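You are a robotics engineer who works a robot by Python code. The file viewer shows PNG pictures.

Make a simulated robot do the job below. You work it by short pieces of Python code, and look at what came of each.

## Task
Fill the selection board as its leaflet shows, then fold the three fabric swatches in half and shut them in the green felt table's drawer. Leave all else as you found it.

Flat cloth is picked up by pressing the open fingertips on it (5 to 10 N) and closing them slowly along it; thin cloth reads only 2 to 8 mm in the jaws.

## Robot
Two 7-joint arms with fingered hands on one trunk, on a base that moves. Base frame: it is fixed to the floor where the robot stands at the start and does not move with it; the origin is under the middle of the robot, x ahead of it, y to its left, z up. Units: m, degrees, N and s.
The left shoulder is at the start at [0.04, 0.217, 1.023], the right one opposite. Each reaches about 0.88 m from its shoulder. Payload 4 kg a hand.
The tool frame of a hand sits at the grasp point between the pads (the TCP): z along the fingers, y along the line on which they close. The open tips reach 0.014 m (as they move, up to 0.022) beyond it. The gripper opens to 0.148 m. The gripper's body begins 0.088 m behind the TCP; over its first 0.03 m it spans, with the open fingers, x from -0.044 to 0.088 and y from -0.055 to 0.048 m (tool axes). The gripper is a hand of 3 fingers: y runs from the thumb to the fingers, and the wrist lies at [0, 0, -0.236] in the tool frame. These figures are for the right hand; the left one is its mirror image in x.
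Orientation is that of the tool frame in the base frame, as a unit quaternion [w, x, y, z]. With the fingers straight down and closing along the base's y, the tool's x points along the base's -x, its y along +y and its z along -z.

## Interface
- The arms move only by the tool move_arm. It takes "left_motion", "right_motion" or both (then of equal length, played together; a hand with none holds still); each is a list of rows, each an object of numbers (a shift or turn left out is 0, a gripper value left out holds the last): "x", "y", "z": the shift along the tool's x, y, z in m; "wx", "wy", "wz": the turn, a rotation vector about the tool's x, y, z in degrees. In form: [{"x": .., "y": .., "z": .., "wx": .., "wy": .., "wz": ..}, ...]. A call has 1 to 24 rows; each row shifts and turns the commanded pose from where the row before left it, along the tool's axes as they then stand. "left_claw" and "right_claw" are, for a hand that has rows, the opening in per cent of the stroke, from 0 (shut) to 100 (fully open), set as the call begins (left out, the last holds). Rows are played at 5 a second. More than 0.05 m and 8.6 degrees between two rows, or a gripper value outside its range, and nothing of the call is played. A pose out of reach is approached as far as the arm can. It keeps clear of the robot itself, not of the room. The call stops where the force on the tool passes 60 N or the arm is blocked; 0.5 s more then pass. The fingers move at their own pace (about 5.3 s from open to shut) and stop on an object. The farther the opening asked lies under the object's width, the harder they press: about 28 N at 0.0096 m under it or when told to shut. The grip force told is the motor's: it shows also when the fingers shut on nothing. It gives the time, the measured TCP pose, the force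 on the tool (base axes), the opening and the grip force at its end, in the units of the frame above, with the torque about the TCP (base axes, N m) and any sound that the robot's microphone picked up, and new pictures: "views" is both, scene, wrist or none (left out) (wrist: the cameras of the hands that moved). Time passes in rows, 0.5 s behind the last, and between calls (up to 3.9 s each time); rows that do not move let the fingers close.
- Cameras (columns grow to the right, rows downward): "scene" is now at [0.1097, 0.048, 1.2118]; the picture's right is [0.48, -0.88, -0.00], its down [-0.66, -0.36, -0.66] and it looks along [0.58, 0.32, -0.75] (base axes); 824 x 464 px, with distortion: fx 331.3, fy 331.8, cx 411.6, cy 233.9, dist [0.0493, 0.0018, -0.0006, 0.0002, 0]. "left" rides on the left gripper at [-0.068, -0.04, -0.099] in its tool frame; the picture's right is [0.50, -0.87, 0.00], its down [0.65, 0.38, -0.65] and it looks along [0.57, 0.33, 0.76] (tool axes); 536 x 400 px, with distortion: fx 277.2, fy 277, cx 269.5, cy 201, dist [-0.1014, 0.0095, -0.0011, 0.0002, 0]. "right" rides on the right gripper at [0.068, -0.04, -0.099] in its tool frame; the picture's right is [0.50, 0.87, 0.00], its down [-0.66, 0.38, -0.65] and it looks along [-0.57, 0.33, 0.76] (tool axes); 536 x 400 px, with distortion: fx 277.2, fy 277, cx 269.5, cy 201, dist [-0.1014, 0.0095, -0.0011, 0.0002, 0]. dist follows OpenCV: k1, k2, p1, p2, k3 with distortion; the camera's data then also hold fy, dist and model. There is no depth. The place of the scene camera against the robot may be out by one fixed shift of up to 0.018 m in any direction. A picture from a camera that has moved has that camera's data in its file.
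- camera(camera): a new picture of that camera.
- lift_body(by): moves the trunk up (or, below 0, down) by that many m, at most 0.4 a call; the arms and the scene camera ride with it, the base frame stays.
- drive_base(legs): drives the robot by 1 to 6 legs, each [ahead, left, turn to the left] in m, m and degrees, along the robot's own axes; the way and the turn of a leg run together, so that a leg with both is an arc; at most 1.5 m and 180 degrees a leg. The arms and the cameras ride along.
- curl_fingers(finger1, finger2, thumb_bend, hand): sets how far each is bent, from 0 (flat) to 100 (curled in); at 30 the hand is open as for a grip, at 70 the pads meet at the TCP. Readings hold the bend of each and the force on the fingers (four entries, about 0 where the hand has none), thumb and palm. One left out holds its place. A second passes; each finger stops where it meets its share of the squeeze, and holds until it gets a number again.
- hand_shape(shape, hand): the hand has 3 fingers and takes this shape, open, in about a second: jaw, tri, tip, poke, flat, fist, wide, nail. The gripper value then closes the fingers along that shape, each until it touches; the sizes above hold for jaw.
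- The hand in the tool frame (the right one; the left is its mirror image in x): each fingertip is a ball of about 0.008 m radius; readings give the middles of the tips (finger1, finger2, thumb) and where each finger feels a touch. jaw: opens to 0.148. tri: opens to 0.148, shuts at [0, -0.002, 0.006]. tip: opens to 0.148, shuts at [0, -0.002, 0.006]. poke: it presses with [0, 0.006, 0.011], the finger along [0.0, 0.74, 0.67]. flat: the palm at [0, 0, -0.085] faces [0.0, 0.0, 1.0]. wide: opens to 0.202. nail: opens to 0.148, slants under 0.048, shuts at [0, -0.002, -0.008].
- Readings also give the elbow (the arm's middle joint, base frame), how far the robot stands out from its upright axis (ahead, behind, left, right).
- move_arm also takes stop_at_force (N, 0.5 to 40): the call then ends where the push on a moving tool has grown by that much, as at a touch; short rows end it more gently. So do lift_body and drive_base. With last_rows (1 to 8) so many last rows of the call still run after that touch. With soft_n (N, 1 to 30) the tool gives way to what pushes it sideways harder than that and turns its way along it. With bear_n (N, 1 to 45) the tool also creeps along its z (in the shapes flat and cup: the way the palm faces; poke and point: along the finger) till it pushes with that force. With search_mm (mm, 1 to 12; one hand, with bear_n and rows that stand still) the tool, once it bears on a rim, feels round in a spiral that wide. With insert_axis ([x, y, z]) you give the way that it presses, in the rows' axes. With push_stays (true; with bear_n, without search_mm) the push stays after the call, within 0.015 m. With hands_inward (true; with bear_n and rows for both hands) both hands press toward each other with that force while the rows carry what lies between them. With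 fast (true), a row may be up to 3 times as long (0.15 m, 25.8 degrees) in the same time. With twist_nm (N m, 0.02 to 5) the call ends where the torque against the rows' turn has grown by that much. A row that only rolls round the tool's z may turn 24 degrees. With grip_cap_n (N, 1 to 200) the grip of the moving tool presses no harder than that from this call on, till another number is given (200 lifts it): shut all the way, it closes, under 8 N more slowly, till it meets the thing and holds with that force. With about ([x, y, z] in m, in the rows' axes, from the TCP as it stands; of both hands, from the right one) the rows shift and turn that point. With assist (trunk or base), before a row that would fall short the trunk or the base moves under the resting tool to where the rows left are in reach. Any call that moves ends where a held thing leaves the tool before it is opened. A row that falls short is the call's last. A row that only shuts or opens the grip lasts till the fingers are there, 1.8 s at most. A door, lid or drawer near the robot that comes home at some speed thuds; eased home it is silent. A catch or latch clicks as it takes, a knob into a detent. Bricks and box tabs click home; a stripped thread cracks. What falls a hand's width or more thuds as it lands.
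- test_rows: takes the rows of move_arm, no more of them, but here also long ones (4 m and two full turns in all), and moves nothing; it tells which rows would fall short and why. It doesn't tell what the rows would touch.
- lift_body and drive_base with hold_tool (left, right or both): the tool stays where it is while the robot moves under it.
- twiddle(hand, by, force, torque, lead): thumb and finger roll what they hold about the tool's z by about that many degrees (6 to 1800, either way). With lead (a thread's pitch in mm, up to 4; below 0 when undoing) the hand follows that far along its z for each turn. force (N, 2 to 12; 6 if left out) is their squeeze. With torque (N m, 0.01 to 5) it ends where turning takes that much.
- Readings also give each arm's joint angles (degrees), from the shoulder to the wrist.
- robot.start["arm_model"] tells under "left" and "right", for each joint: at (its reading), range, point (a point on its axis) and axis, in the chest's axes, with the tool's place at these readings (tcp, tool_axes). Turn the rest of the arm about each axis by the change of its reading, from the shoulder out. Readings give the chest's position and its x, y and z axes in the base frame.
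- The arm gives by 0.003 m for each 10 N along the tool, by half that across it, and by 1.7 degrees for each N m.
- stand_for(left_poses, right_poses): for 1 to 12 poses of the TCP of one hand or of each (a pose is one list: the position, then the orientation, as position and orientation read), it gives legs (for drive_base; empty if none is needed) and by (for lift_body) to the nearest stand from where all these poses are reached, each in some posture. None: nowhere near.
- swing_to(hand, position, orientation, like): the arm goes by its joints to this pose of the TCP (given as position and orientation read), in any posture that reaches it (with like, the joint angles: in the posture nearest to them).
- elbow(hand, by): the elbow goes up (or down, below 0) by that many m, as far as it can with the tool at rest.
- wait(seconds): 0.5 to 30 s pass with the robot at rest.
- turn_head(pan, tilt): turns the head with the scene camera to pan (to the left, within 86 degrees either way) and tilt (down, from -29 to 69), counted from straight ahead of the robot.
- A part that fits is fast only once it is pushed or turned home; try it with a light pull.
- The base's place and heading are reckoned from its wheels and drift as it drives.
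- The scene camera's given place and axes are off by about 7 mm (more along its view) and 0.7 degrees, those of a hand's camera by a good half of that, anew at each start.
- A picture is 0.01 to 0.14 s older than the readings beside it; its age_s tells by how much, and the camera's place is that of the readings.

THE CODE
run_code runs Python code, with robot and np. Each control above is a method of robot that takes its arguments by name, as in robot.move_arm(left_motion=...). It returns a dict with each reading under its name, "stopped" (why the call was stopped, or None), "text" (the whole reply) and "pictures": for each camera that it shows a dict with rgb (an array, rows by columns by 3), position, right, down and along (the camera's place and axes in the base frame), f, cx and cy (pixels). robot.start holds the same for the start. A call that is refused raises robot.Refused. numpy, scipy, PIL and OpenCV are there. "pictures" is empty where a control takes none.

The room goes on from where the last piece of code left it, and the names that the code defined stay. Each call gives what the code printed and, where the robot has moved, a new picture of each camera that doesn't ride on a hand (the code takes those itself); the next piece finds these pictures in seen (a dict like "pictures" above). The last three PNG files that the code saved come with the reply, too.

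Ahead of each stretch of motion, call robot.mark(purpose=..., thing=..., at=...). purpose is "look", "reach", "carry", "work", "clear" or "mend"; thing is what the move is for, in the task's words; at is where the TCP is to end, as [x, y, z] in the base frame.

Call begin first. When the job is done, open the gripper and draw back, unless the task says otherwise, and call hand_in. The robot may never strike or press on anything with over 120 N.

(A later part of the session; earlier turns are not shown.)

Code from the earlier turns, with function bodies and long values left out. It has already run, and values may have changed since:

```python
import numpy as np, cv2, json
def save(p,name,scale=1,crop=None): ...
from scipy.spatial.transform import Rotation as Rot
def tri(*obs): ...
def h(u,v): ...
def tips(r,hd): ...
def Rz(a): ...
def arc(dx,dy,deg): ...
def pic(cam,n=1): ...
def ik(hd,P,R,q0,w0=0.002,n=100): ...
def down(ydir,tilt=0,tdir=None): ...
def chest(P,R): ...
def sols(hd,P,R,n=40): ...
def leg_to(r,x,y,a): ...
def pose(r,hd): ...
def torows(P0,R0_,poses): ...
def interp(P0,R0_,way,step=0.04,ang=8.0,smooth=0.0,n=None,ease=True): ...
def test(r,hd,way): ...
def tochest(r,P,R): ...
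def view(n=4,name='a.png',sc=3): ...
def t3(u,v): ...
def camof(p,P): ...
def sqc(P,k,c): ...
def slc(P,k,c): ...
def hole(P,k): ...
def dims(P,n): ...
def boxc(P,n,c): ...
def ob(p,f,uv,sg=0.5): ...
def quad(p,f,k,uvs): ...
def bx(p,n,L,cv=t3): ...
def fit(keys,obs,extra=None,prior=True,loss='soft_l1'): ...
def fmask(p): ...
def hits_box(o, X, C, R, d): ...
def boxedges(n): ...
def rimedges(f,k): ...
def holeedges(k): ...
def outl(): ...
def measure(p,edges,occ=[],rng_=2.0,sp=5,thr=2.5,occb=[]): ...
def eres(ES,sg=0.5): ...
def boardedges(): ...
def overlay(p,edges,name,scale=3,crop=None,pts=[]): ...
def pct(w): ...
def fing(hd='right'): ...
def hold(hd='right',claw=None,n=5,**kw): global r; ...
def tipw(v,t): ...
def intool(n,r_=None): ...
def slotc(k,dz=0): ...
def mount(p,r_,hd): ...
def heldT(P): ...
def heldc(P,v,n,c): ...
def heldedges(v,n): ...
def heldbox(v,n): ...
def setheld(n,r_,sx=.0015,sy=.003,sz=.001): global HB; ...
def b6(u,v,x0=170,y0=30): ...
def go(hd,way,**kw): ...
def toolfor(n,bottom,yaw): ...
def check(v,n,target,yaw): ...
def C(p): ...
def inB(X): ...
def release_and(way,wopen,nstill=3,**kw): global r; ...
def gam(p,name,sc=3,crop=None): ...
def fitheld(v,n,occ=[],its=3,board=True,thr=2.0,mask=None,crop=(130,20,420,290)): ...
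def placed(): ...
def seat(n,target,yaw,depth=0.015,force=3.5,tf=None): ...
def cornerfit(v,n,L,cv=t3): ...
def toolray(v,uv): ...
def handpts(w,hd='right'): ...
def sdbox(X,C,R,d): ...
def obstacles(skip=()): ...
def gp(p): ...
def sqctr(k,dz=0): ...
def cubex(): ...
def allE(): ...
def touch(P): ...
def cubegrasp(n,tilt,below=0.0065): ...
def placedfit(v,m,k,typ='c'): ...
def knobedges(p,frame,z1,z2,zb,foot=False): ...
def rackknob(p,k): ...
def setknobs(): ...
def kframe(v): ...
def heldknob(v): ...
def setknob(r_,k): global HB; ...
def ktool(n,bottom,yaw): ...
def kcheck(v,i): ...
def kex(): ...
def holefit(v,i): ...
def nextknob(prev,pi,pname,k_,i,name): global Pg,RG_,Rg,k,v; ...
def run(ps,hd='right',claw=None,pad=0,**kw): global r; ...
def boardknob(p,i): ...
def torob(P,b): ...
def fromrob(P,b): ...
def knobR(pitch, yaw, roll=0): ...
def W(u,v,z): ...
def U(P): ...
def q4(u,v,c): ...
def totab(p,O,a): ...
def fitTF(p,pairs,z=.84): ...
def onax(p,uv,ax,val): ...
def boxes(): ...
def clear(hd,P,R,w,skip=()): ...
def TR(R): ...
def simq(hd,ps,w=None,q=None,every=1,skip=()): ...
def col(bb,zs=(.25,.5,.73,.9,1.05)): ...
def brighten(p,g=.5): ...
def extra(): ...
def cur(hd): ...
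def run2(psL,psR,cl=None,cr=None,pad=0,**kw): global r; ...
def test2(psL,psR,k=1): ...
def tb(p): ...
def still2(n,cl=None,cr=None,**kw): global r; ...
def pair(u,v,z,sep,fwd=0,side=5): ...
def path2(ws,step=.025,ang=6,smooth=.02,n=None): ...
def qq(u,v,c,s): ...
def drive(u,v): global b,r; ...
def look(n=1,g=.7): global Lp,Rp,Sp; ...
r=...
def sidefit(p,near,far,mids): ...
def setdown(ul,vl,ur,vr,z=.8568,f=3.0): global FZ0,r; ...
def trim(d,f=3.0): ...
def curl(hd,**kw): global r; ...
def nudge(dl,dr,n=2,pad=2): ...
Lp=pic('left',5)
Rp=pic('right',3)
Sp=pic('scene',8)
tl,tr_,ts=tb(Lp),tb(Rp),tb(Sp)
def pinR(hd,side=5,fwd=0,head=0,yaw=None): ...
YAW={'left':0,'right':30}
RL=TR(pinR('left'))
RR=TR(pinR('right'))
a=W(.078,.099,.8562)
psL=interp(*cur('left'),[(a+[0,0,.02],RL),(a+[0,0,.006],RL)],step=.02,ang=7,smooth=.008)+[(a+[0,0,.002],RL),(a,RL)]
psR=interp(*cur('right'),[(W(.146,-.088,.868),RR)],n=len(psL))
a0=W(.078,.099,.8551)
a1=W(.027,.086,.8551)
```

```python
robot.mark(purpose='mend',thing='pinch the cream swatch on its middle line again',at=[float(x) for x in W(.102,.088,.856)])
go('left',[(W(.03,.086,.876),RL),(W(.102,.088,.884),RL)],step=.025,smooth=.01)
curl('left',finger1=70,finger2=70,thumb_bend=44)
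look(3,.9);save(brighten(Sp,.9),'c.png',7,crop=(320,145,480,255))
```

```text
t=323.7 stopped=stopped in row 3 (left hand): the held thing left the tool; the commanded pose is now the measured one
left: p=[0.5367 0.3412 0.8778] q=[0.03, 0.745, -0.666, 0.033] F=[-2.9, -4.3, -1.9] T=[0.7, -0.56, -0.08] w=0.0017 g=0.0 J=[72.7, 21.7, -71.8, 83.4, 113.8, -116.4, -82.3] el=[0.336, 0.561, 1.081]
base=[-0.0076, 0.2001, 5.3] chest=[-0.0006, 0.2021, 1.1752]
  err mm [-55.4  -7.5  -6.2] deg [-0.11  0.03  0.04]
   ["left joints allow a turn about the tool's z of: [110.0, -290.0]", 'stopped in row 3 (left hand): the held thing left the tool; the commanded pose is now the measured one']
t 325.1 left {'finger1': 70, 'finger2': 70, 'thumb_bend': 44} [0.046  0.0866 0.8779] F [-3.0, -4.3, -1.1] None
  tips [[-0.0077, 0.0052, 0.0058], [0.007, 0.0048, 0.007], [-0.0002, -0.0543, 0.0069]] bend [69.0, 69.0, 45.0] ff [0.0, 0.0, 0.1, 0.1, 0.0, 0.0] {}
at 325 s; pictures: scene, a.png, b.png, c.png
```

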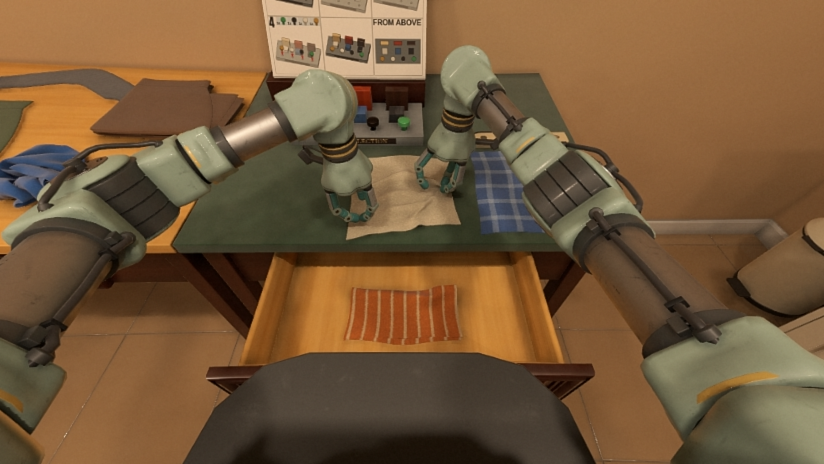

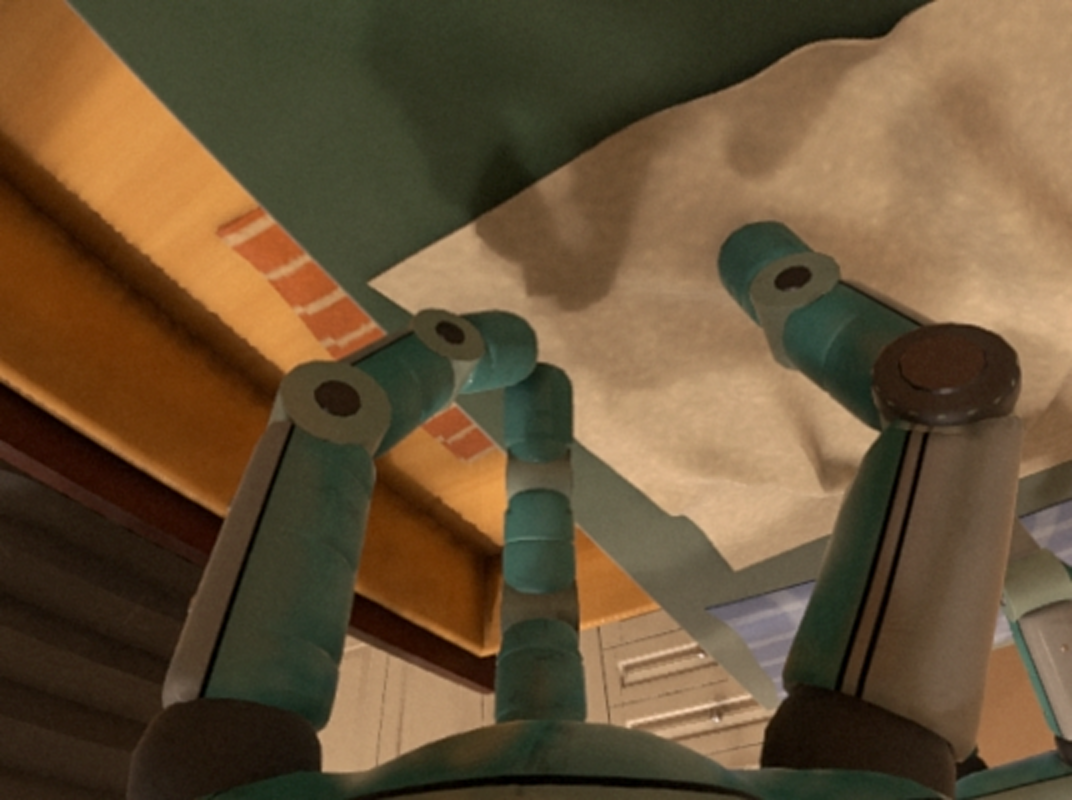

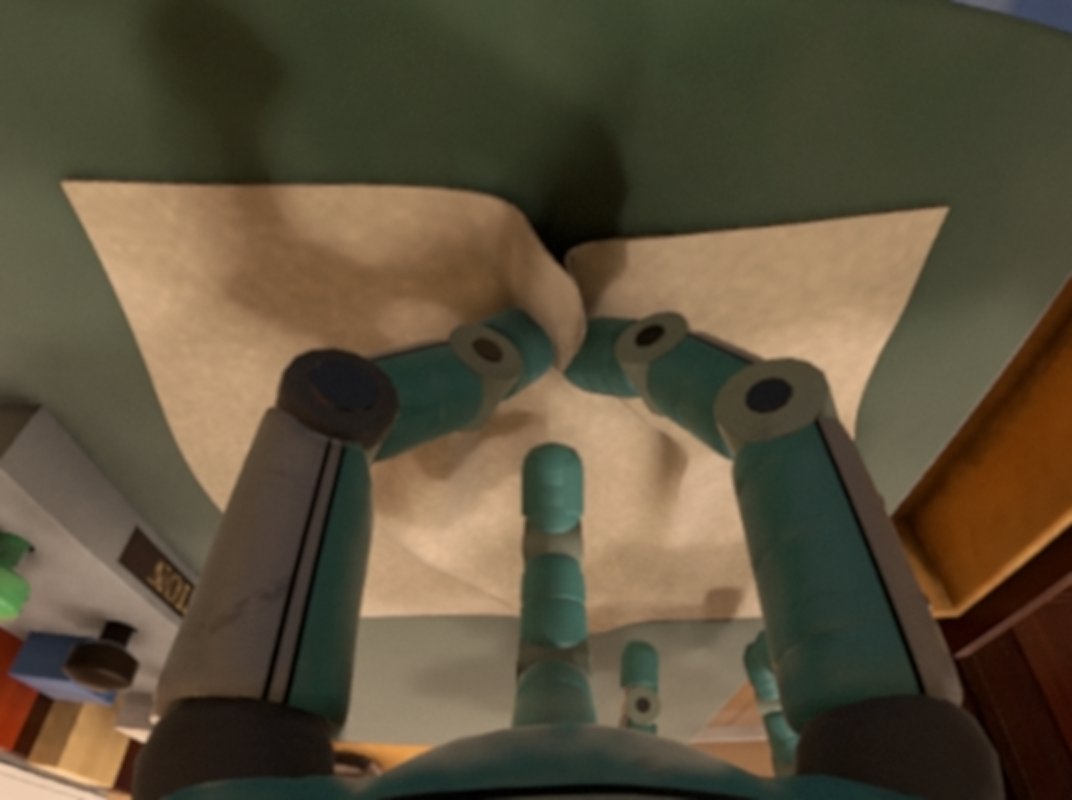

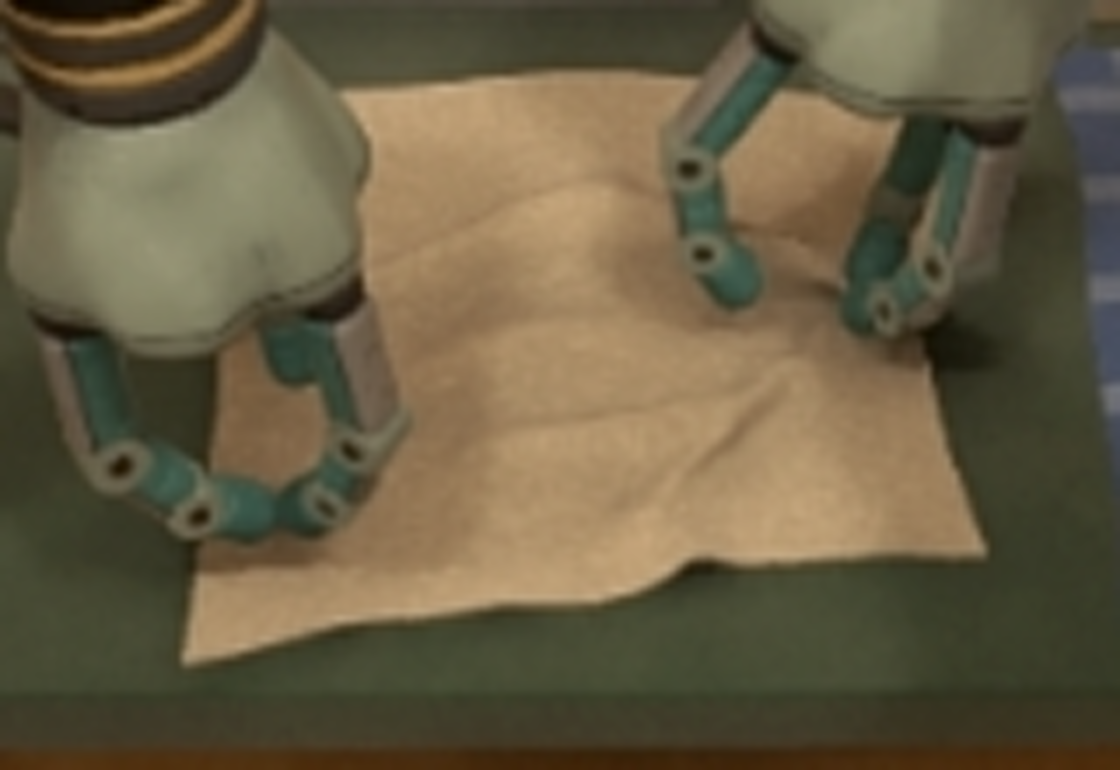

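```python
tl,ts=tb(Lp),tb(Sp)
E=[onax(tl,h(*uv),2,z) for uv,z in (((368,284),.841),((480,217),.841),((640,120),.841),((800,45),.841),((890,35),.848),((935,0),.843))];print(np.array(E))
print(onax(ts,qq(184,667,(320,145),7),2,.841))
un=E[0][0]
uT=un+.128-.0315+.004;vT=np.interp(uT+.025,[e[0] for e in E],[e[1] for e in E])-.024;print(uT,vT)
a=W(uT,vT,.8548)
robot.mark(purpose='mend',thing='pinch the cream swatch on its middle line again',at=[float(x) for x in a])
F0=r['left_contact_force'][2]
ps=interp(*cur('left'),[(a+[0,0,.024],RL),(a+[0,0,.008],RL)],step=.02,smooth=.008)+[(a+[0,0,d],RL) for d in (.003,0)]
run(ps,'left',pad=2);fing('left');print('press',r['left_contact_force'][2]-F0,U(r['left_position']))
Lp=pic('left',2);save(brighten(Lp,.9),'a.png',2)
```

```text
[[0.0084 0.1168 0.841 ]
 [0.0455 0.1168 0.841 ]
 [0.09   0.1179 0.841 ]
 [0.1275 0.1156 0.841 ]
 [0.1435 0.1114 0.848 ]
 [0.1565 0.1118 0.843 ]]
[0.0094 0.1156 0.841 ]
0.1089 0.08992
t=327.0 stopped=None
left: p=[0.5987 0.352  0.8555] q=[0.028, 0.744, -0.667, 0.033] F=[-3.4, -3.7, 1.5] T=[0.75, -0.59, -0.03] w=0.0456 g=0.0 J=[72.1, 14.0, -67.7, 60.9, 106.7, -113.2, -99.6] el=[0.351, 0.515, 1.076]
base=[-0.0076, 0.2001, 5.3] chest=[-0.001, 0.2022, 1.1752]
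  tips [[-0.0079, 0.0046, 0.0052], [0.007, 0.0048, 0.007], [-0.0001, -0.0561, 0.0061]] bend [70.0, 69.0, 45.0] ff [0.1, 0.1, 0.0, 0.0, 0.1, 0.0] {}
press 2.6 [0.1089 0.0906 0.8555]
at 327 s; pictures: scene, a.png
```

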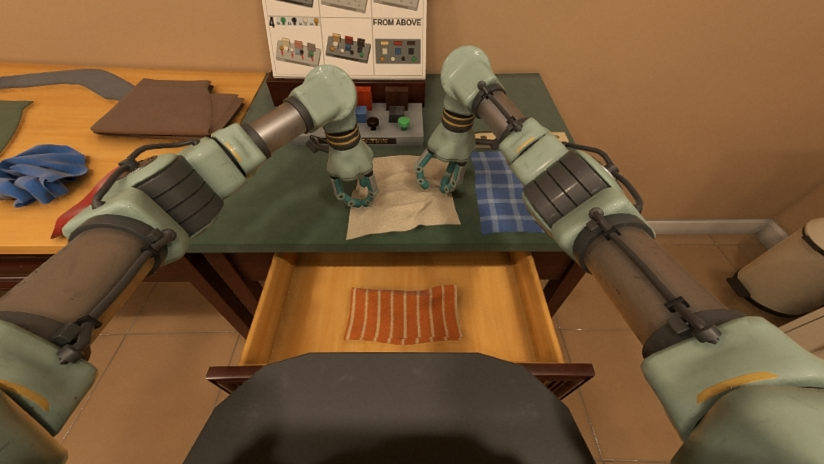

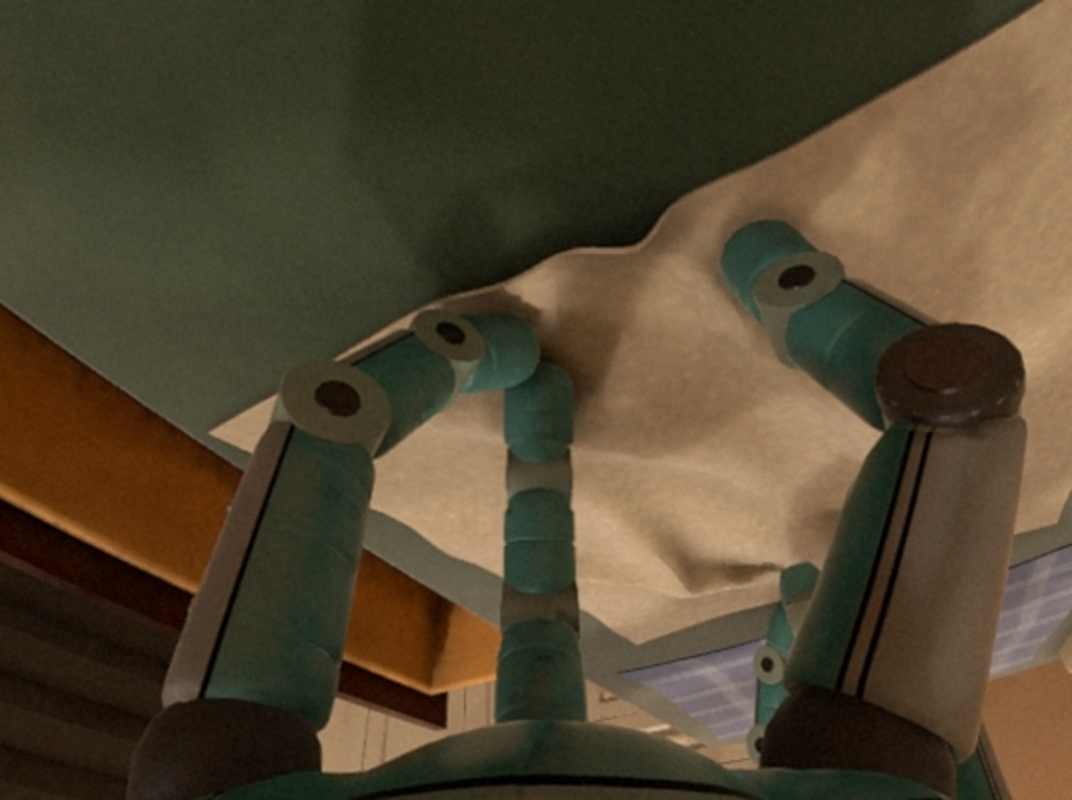

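```python
robot.mark(purpose='work',thing='pinch the cream swatch on its middle line',at=[float(x) for x in r['left_position']])
curl('left',thumb_bend=62)
Lp=pic('left',2);save(brighten(Lp,.9),'a.png',2)
```

```text
t 328.0 left {'thumb_bend': 62} [0.1093 0.0902 0.8557] F [-3.1, -3.8, 2.6] None
  tips [[-0.0074, 0.0056, 0.0063], [0.007, 0.0048, 0.007], [-0.0007, -0.0247, 0.0071]] bend [70.0, 69.0, 61.0] ff [0.0, 0.1, 0.1, 0.1, 0.0, 0.0] {}
at 328 s; pictures: scene, a.png
```

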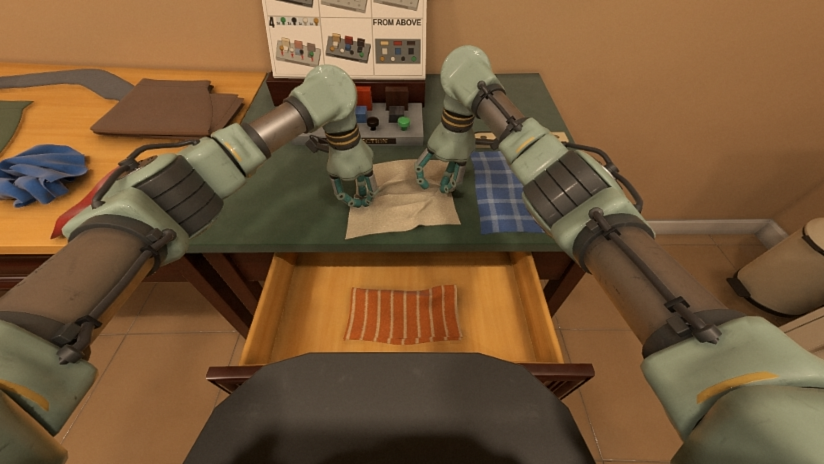

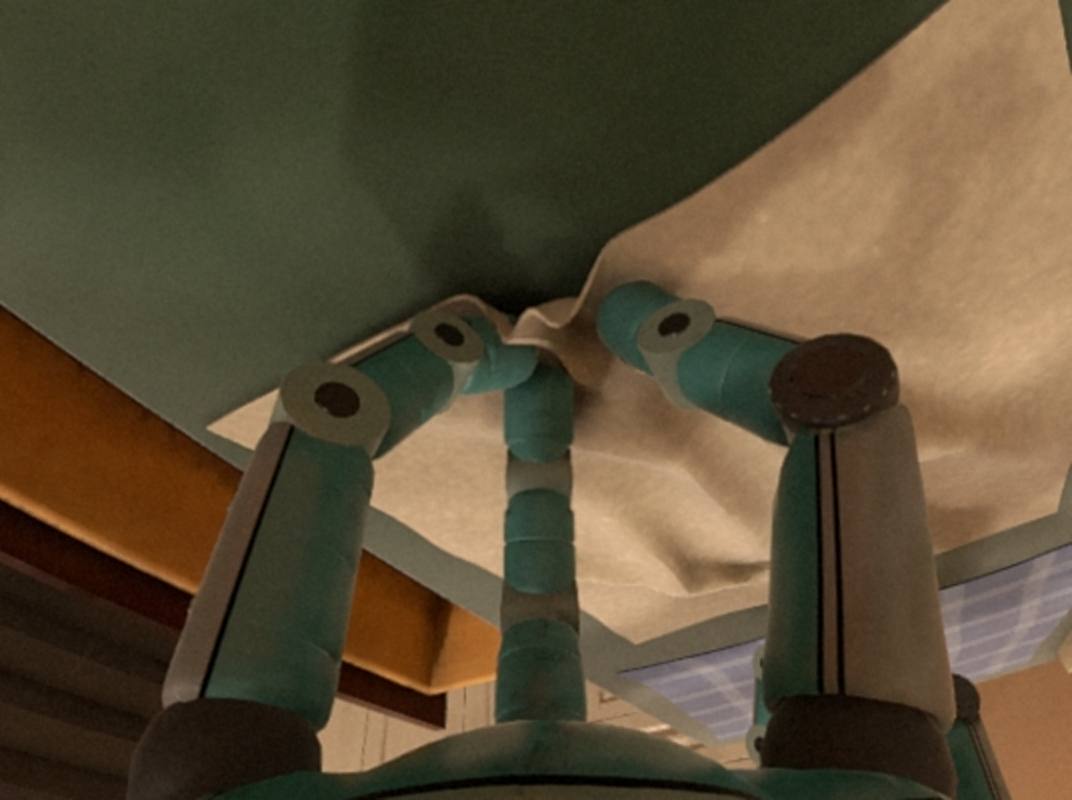

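```python
curl('left',thumb_bend=72.5)
Lp=pic('left',3);save(brighten(Lp,.8),'c.png',7,crop=(195,110,345,245))
```

```text
t 329.0 left {'thumb_bend': 72.5} [0.1095 0.0899 0.8562] F [-1.1, -4.4, 2.8] None
  tips [[-0.007, 0.0055, 0.0061], [0.0068, 0.0043, 0.0072], [-0.0008, -0.0098, 0.0075]] bend [69.0, 69.0, 70.0] ff [0.0, 0.0, 0.0, 0.0, 0.0, 0.1] {}
at 329 s; pictures: scene, c.png
```

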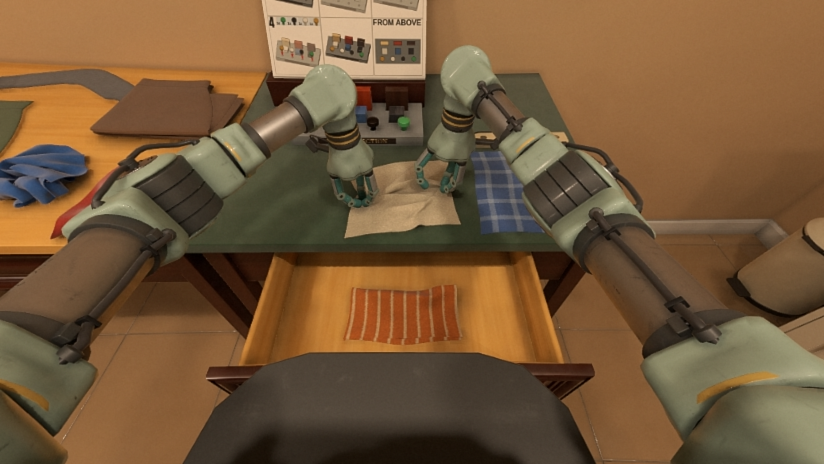

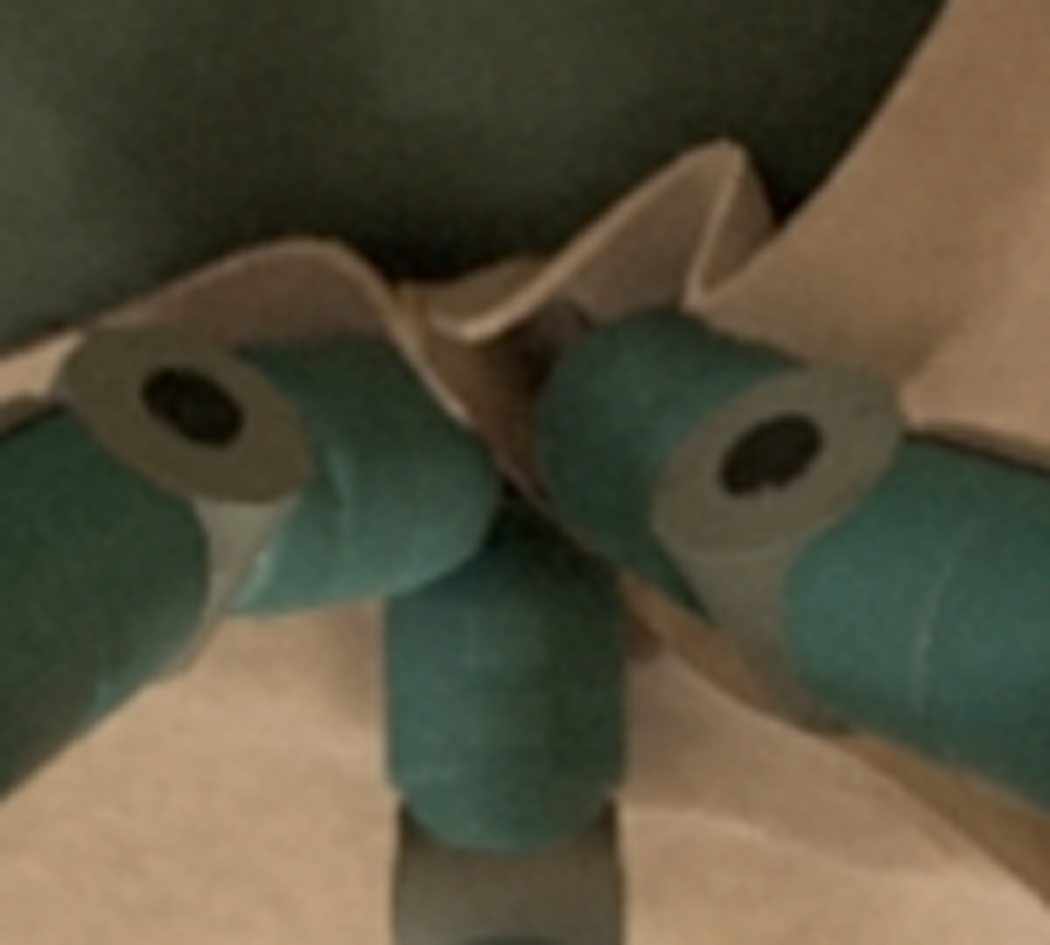

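```python
psL,psR=path2([(.125,0,.91,.186)],n=6)
robot.mark(purpose='work',thing='fold the cream swatch by lifting its middle line',at=[float(x) for x in W(.11,-.095,.995)])
psL=[(cur('left')[0]+[0,0,.005],RL)]+psL;psR=[(cur('right')[0]+[0,0,.002],RR)]+psR
run2(psL,psR);fing('left');fing('right');look(1,.8);save(brighten(Sp,.9),'c.png',7,crop=(320,135,480,255))
```

```text
t=331.7 stopped=None
left: p=[0.6148 0.356  0.9096] q=[0.029, 0.744, -0.667, 0.034] F=[-2.9, -5.2, -1.4] T=[0.84, -0.57, -0.06] w=0.003 g=0.1 J=[78.0, 12.6, -67.0, 56.5, 112.5, -118.6, -98.9] el=[0.362, 0.507, 1.112]
right: p=[0.6358 0.1704 0.9093] q=[0.019, -0.548, 0.835, 0.04] F=[-5.8, -2.5, -3.8] T=[0.56, -0.97, -0.17] w=0.0015 g=0.1 J=[71.5, 7.4, -47.3, 54.5, 103.4, -133.6, -67.3] el=[0.407, -0.001, 1.079]
base=[-0.0076, 0.2001, 5.3] chest=[-0.0005, 0.202, 1.1752]
left at [0.1254 0.0927 0.9096] err mm [ 0.4 -0.3 -0.4]
right at [ 0.1257 -0.094   0.9093] err mm [ 0.7 -1.  -0.7]
  tips [[-0.0081, 0.0068, 0.0057], [0.0063, 0.006, 0.0068], [-0.0008, -0.0098, 0.0075]] bend [69.0, 69.0, 70.0] ff [0.0, 0.0, 0.0, 0.0, 0.0, 0.0] {}
  tips [[0.0066, 0.0066, 0.005], [-0.033, 0.0184, 0.0062], [-0.0005, -0.0076, 0.0058]] bend [70.0, 54.0, 69.0] ff [0.0, 0.1, 0.0, 0.0, 0.0, 0.0] {}
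at 332 s; pictures: scene, a.png, b.png, c.png
```

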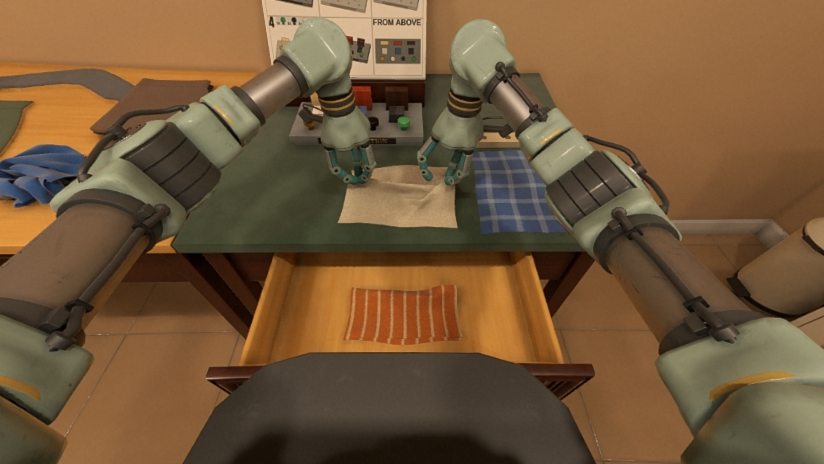

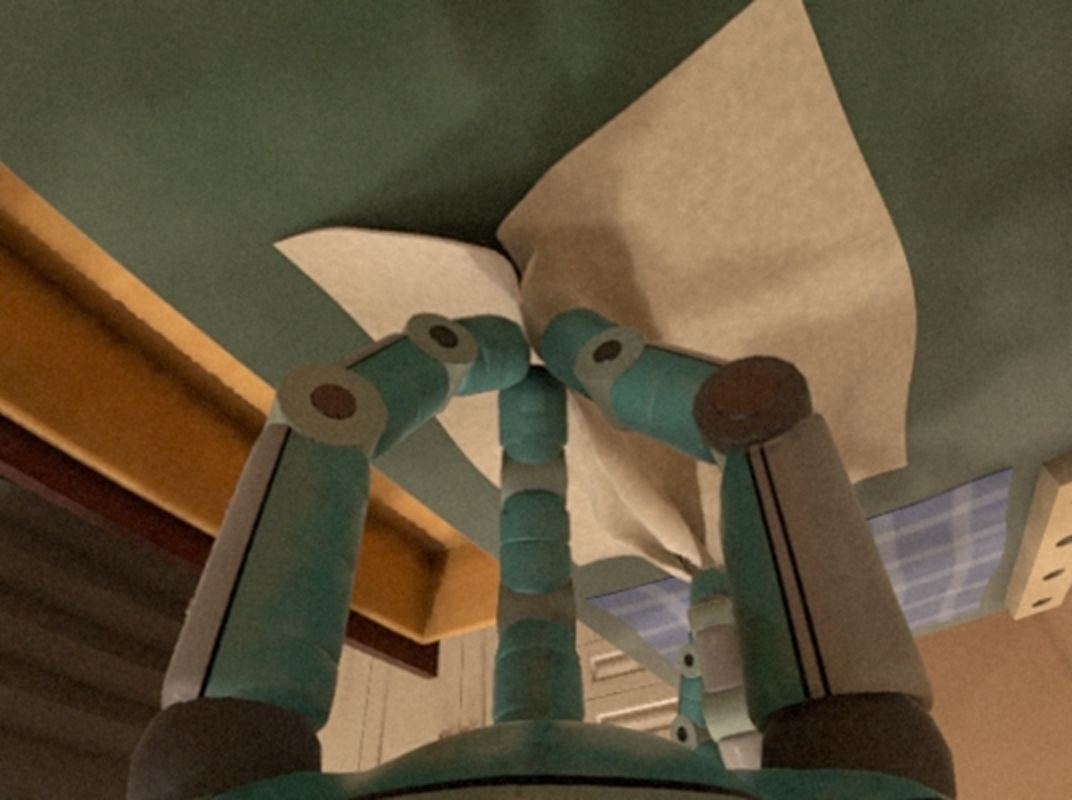

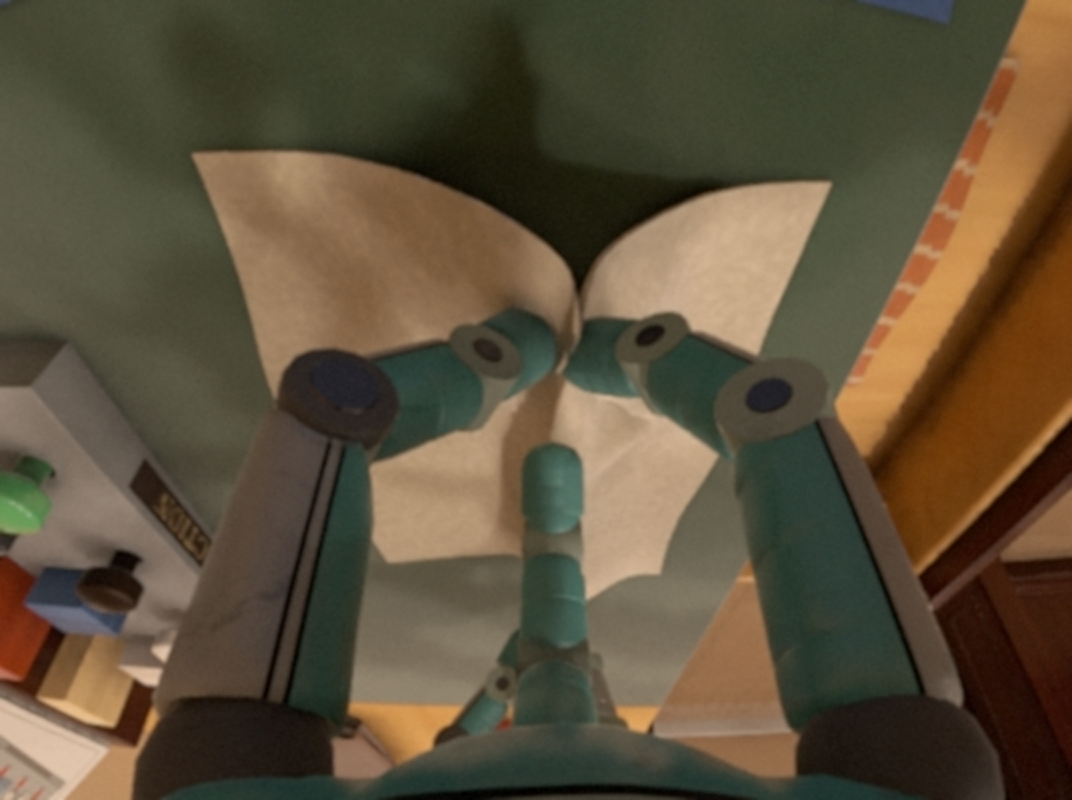

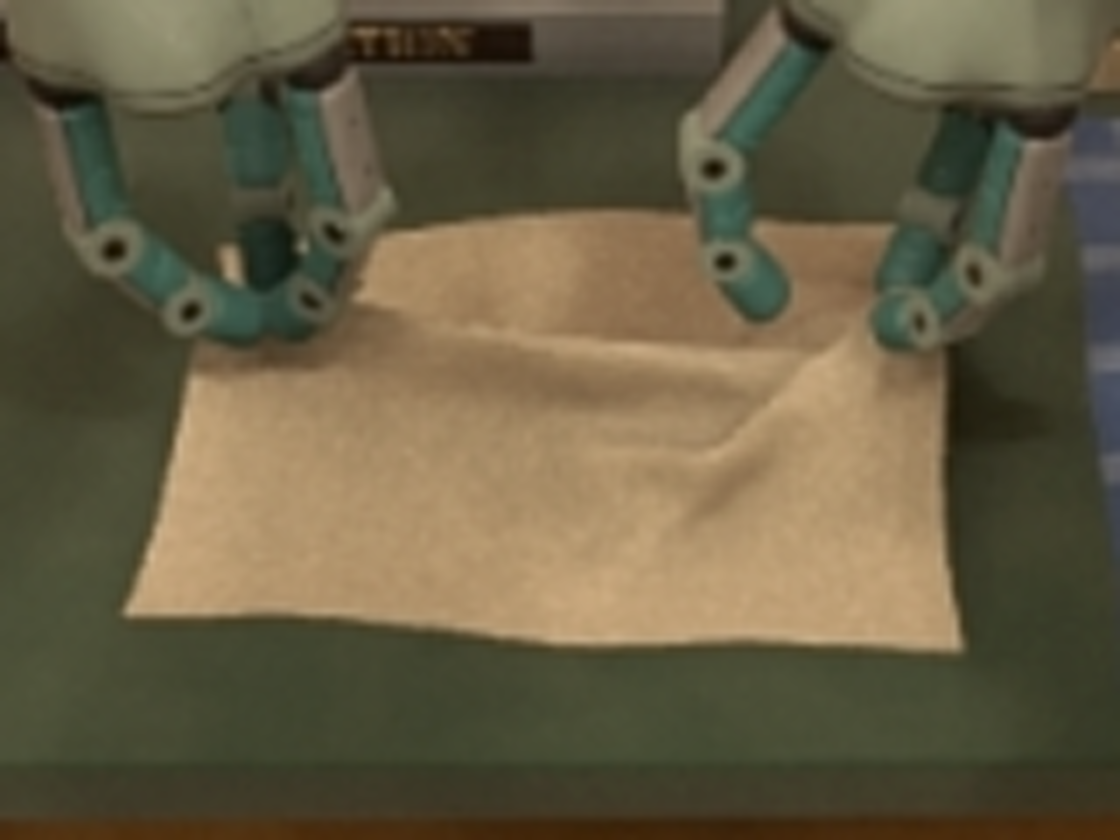

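```python
psL,psR=path2([(.115,0,.96,.195),(.085,0,1.008,.198)],step=.02)
run2(psL,psR);fing('left');fing('right');look(1,.8);save(brighten(Sp,.9),'c.png',6,crop=(310,110,500,255))
```

```text
t=333.6 stopped=None
left: p=[0.5747 0.358  1.0073] q=[0.032, 0.745, -0.666, 0.03] F=[-3.3, -4.7, -1.7] T=[0.71, -0.66, -0.09] w=0.003 g=0.0 J=[87.9, 18.9, -71.4, 70.8, 131.1, -128.1, -82.2] el=[0.356, 0.546, 1.173]
right: p=[0.5957 0.1596 1.0077] q=[0.02, -0.547, 0.836, 0.039] F=[-5.6, -3.2, -3.7] T=[0.71, -0.94, -0.15] w=0.0015 g=0.0 J=[82.5, 16.4, -59.8, 70.5, 130.7, -141.1, -46.4] el=[0.416, -0.054, 1.144]
base=[-0.0076, 0.2001, 5.3] chest=[-0.0006, 0.2019, 1.1752]
left at [0.0857 0.0992 1.0073] err mm [ 0.7  0.2 -0.7]
right at [ 0.0846 -0.1003  1.0077] err mm [-0.4 -1.3 -0.3]
  tips [[-0.0081, 0.0068, 0.0057], [0.0063, 0.006, 0.0068], [-0.0008, -0.0098, 0.0075]] bend [69.0, 69.0, 70.0] ff [0.0, 0.1, 0.0, 0.0, 0.1, 0.0] {}
  tips [[0.006, 0.0079, 0.0058], [-0.033, 0.0184, 0.0062], [-0.0005, -0.0076, 0.0058]] bend [70.0, 54.0, 69.0] ff [0.1, 0.1, 0.0, 0.1, 0.0, 0.0] {}
at 334 s; pictures: scene, a.png, b.png, c.png
```

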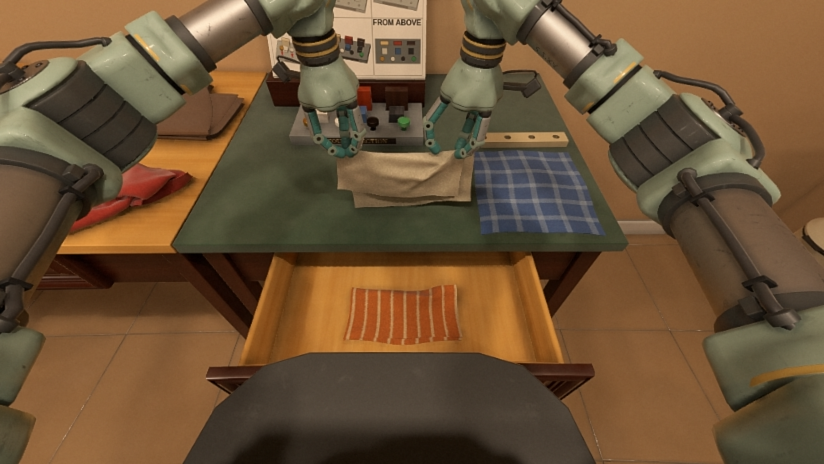

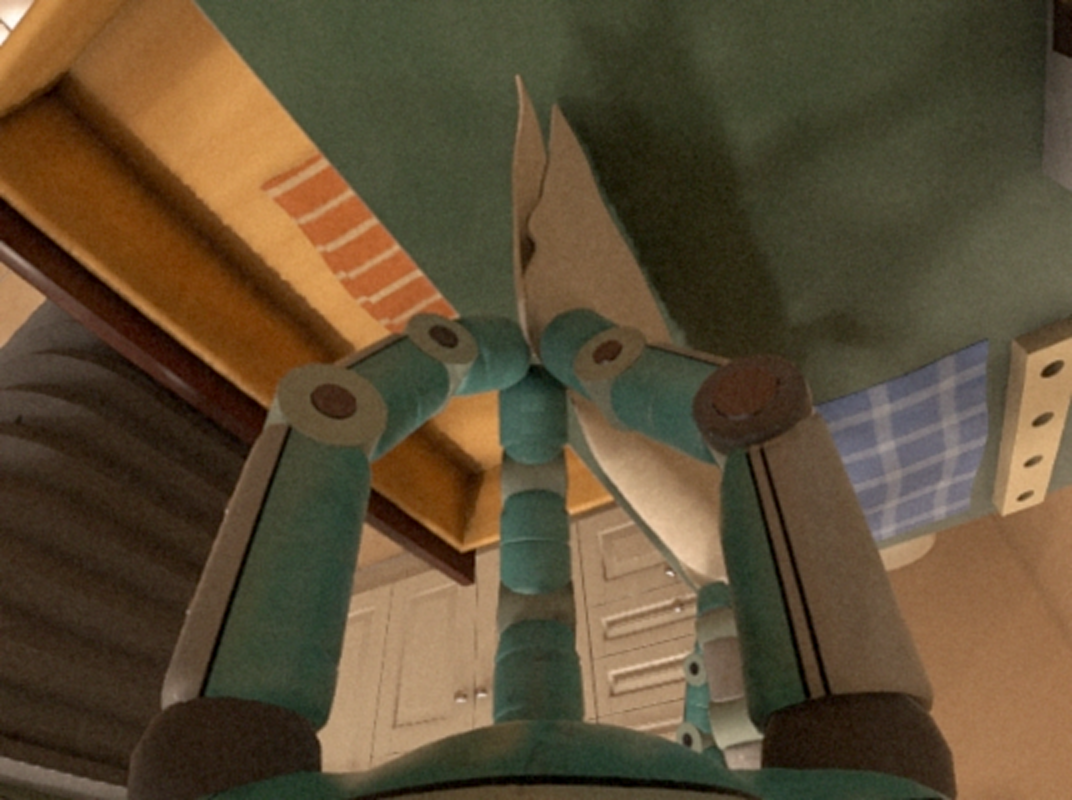

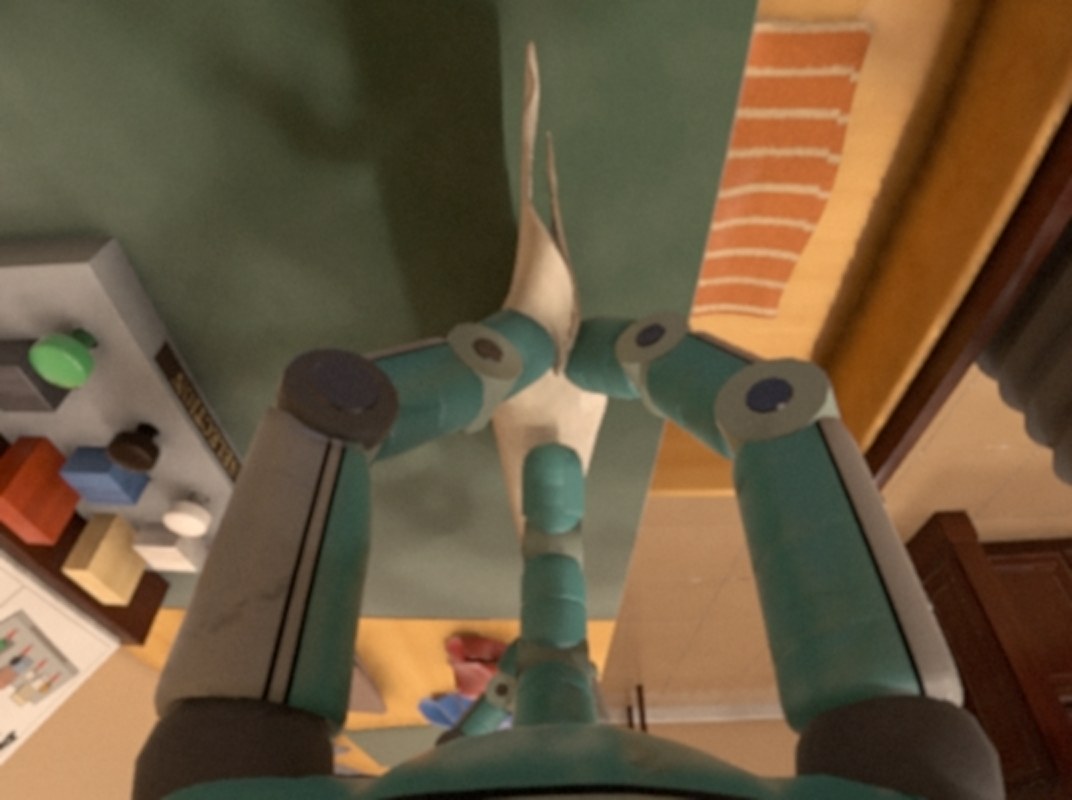

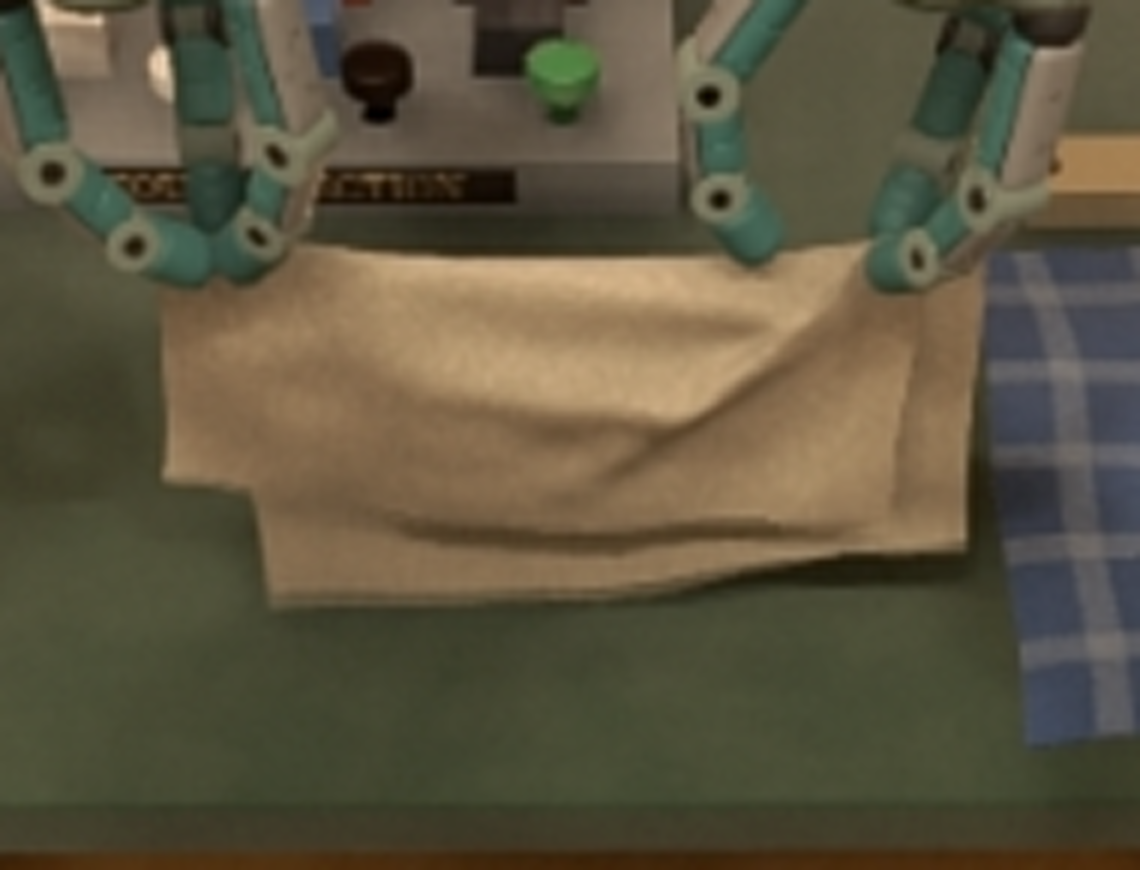

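```python
tl,tr_,ts=tb(Lp),tb(Rp),tb(Sp);cc=(310,110)
print('nl',tri((tl,h(517,74)),(ts,qq(164,478,cc,6))),'\nfl',tri((tl,h(555,104)),(ts,qq(270,606,cc,6))),'\nnr',tri((tr_,h(549,131)),(ts,qq(892,530,cc,6))),'\nfr',tri((tr_,h(531,42)),(ts,qq(966,552,cc,6))))
print(U(tips(r,'left')),U(tips(r,'right')))
```

```text
nl (array([0.1014, 0.1364, 0.8929]), [0.0003, 0.0003]) 
fl (array([0.1012, 0.1057, 0.8308]), [0.0023, 0.0023]) 
nr (array([ 0.0852, -0.1137,  0.8832]), [0.0007, 0.0007]) 
fr (array([ 0.0916, -0.1419,  0.8661]), [0.0014, 0.0014])
[[0.0789 0.1067 1.001 ]
 [0.0797 0.0923 1.0011]
 [0.0955 0.0993 0.9997]] [[ 0.0748 -0.1011  1.0018]
 [ 0.0852 -0.0622  1.0048]
 [ 0.0915 -0.1032  1.0016]]
at 334 s; pictures: none, as the robot has not moved
```

```python
def pair(u,v,z,sep,fwd=0,dz=0,du=0,side=5):
    return (W(u+du/2,v+sep/2,z+dz/2),TR(pinR('left',side,fwd))),(W(u-du/2,v-sep/2,z-dz/2),TR(pinR('right',side,fwd)))
ws=[(.05,0,1.018,.197,0,.018),(-.04,0,1.015,.197,0,.023),(-.13,0,.97,.197,0,.023),(-.178,0,.905,.197,0,.023),(-.188,0,.852,.197,0,.023)]
psL,psR=path2(ws,step=.026,smooth=.025);print(len(psL),min(clear('left',*p,.005)[1] for p in psL),min(clear('right',*p,.02)[1] for p in psR))
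test2(psL,psR)
robot.mark(purpose='carry',thing='the folded cream swatch',at=[float(x) for x in W(-.062,-.099,.712)])
run2(psL,psR);fing('left');fing('right');look(1,.7)
```

```text
15 0.049 0.025
every row is in reach

t=340.5 stopped=None
left: p=[0.3026 0.327  0.8638] q=[0.03, 0.744, -0.667, 0.031] F=[-3.0, -4.4, -1.1] T=[0.68, -0.6, -0.06] w=0.003 g=0.0 J=[70.4, 33.3, -85.0, 136.7, 110.8, -113.7, -40.3] el=[0.297, 0.625, 1.071]
right: p=[0.3255 0.1303 0.8401] q=[0.02, -0.548, 0.835, 0.039] F=[-6.0, -2.8, -2.9] T=[0.65, -1.0, -0.16] w=0.0015 g=0.0 J=[57.2, 33.6, -74.0, 135.1, 112.2, -126.4, -11.9] el=[0.343, -0.161, 1.01]
base=[-0.0076, 0.2001, 5.3] chest=[-0.0026, 0.2017, 1.1757]
left at [-0.1881  0.0985  0.8638] err mm [-0.1  0.   0.3]
right at [-0.1872 -0.0995  0.8401] err mm [ 0.8 -1.  -0.4]
  tips [[-0.0081, 0.0068, 0.0057], [0.0063, 0.006, 0.0068], [-0.0008, -0.0098, 0.0075]] bend [69.0, 69.0, 70.0] ff [0.0, 0.1, 0.0, 0.0, 0.0, 0.0] {}
  tips [[0.006, 0.0079, 0.0058], [-0.033, 0.0184, 0.0062], [-0.0005, -0.0076, 0.0058]] bend [70.0, 54.0, 69.0] ff [0.0, 0.0, 0.0, 0.1, 0.0, 0.0] {}
at 341 s; pictures: scene, a.png, b.png
```

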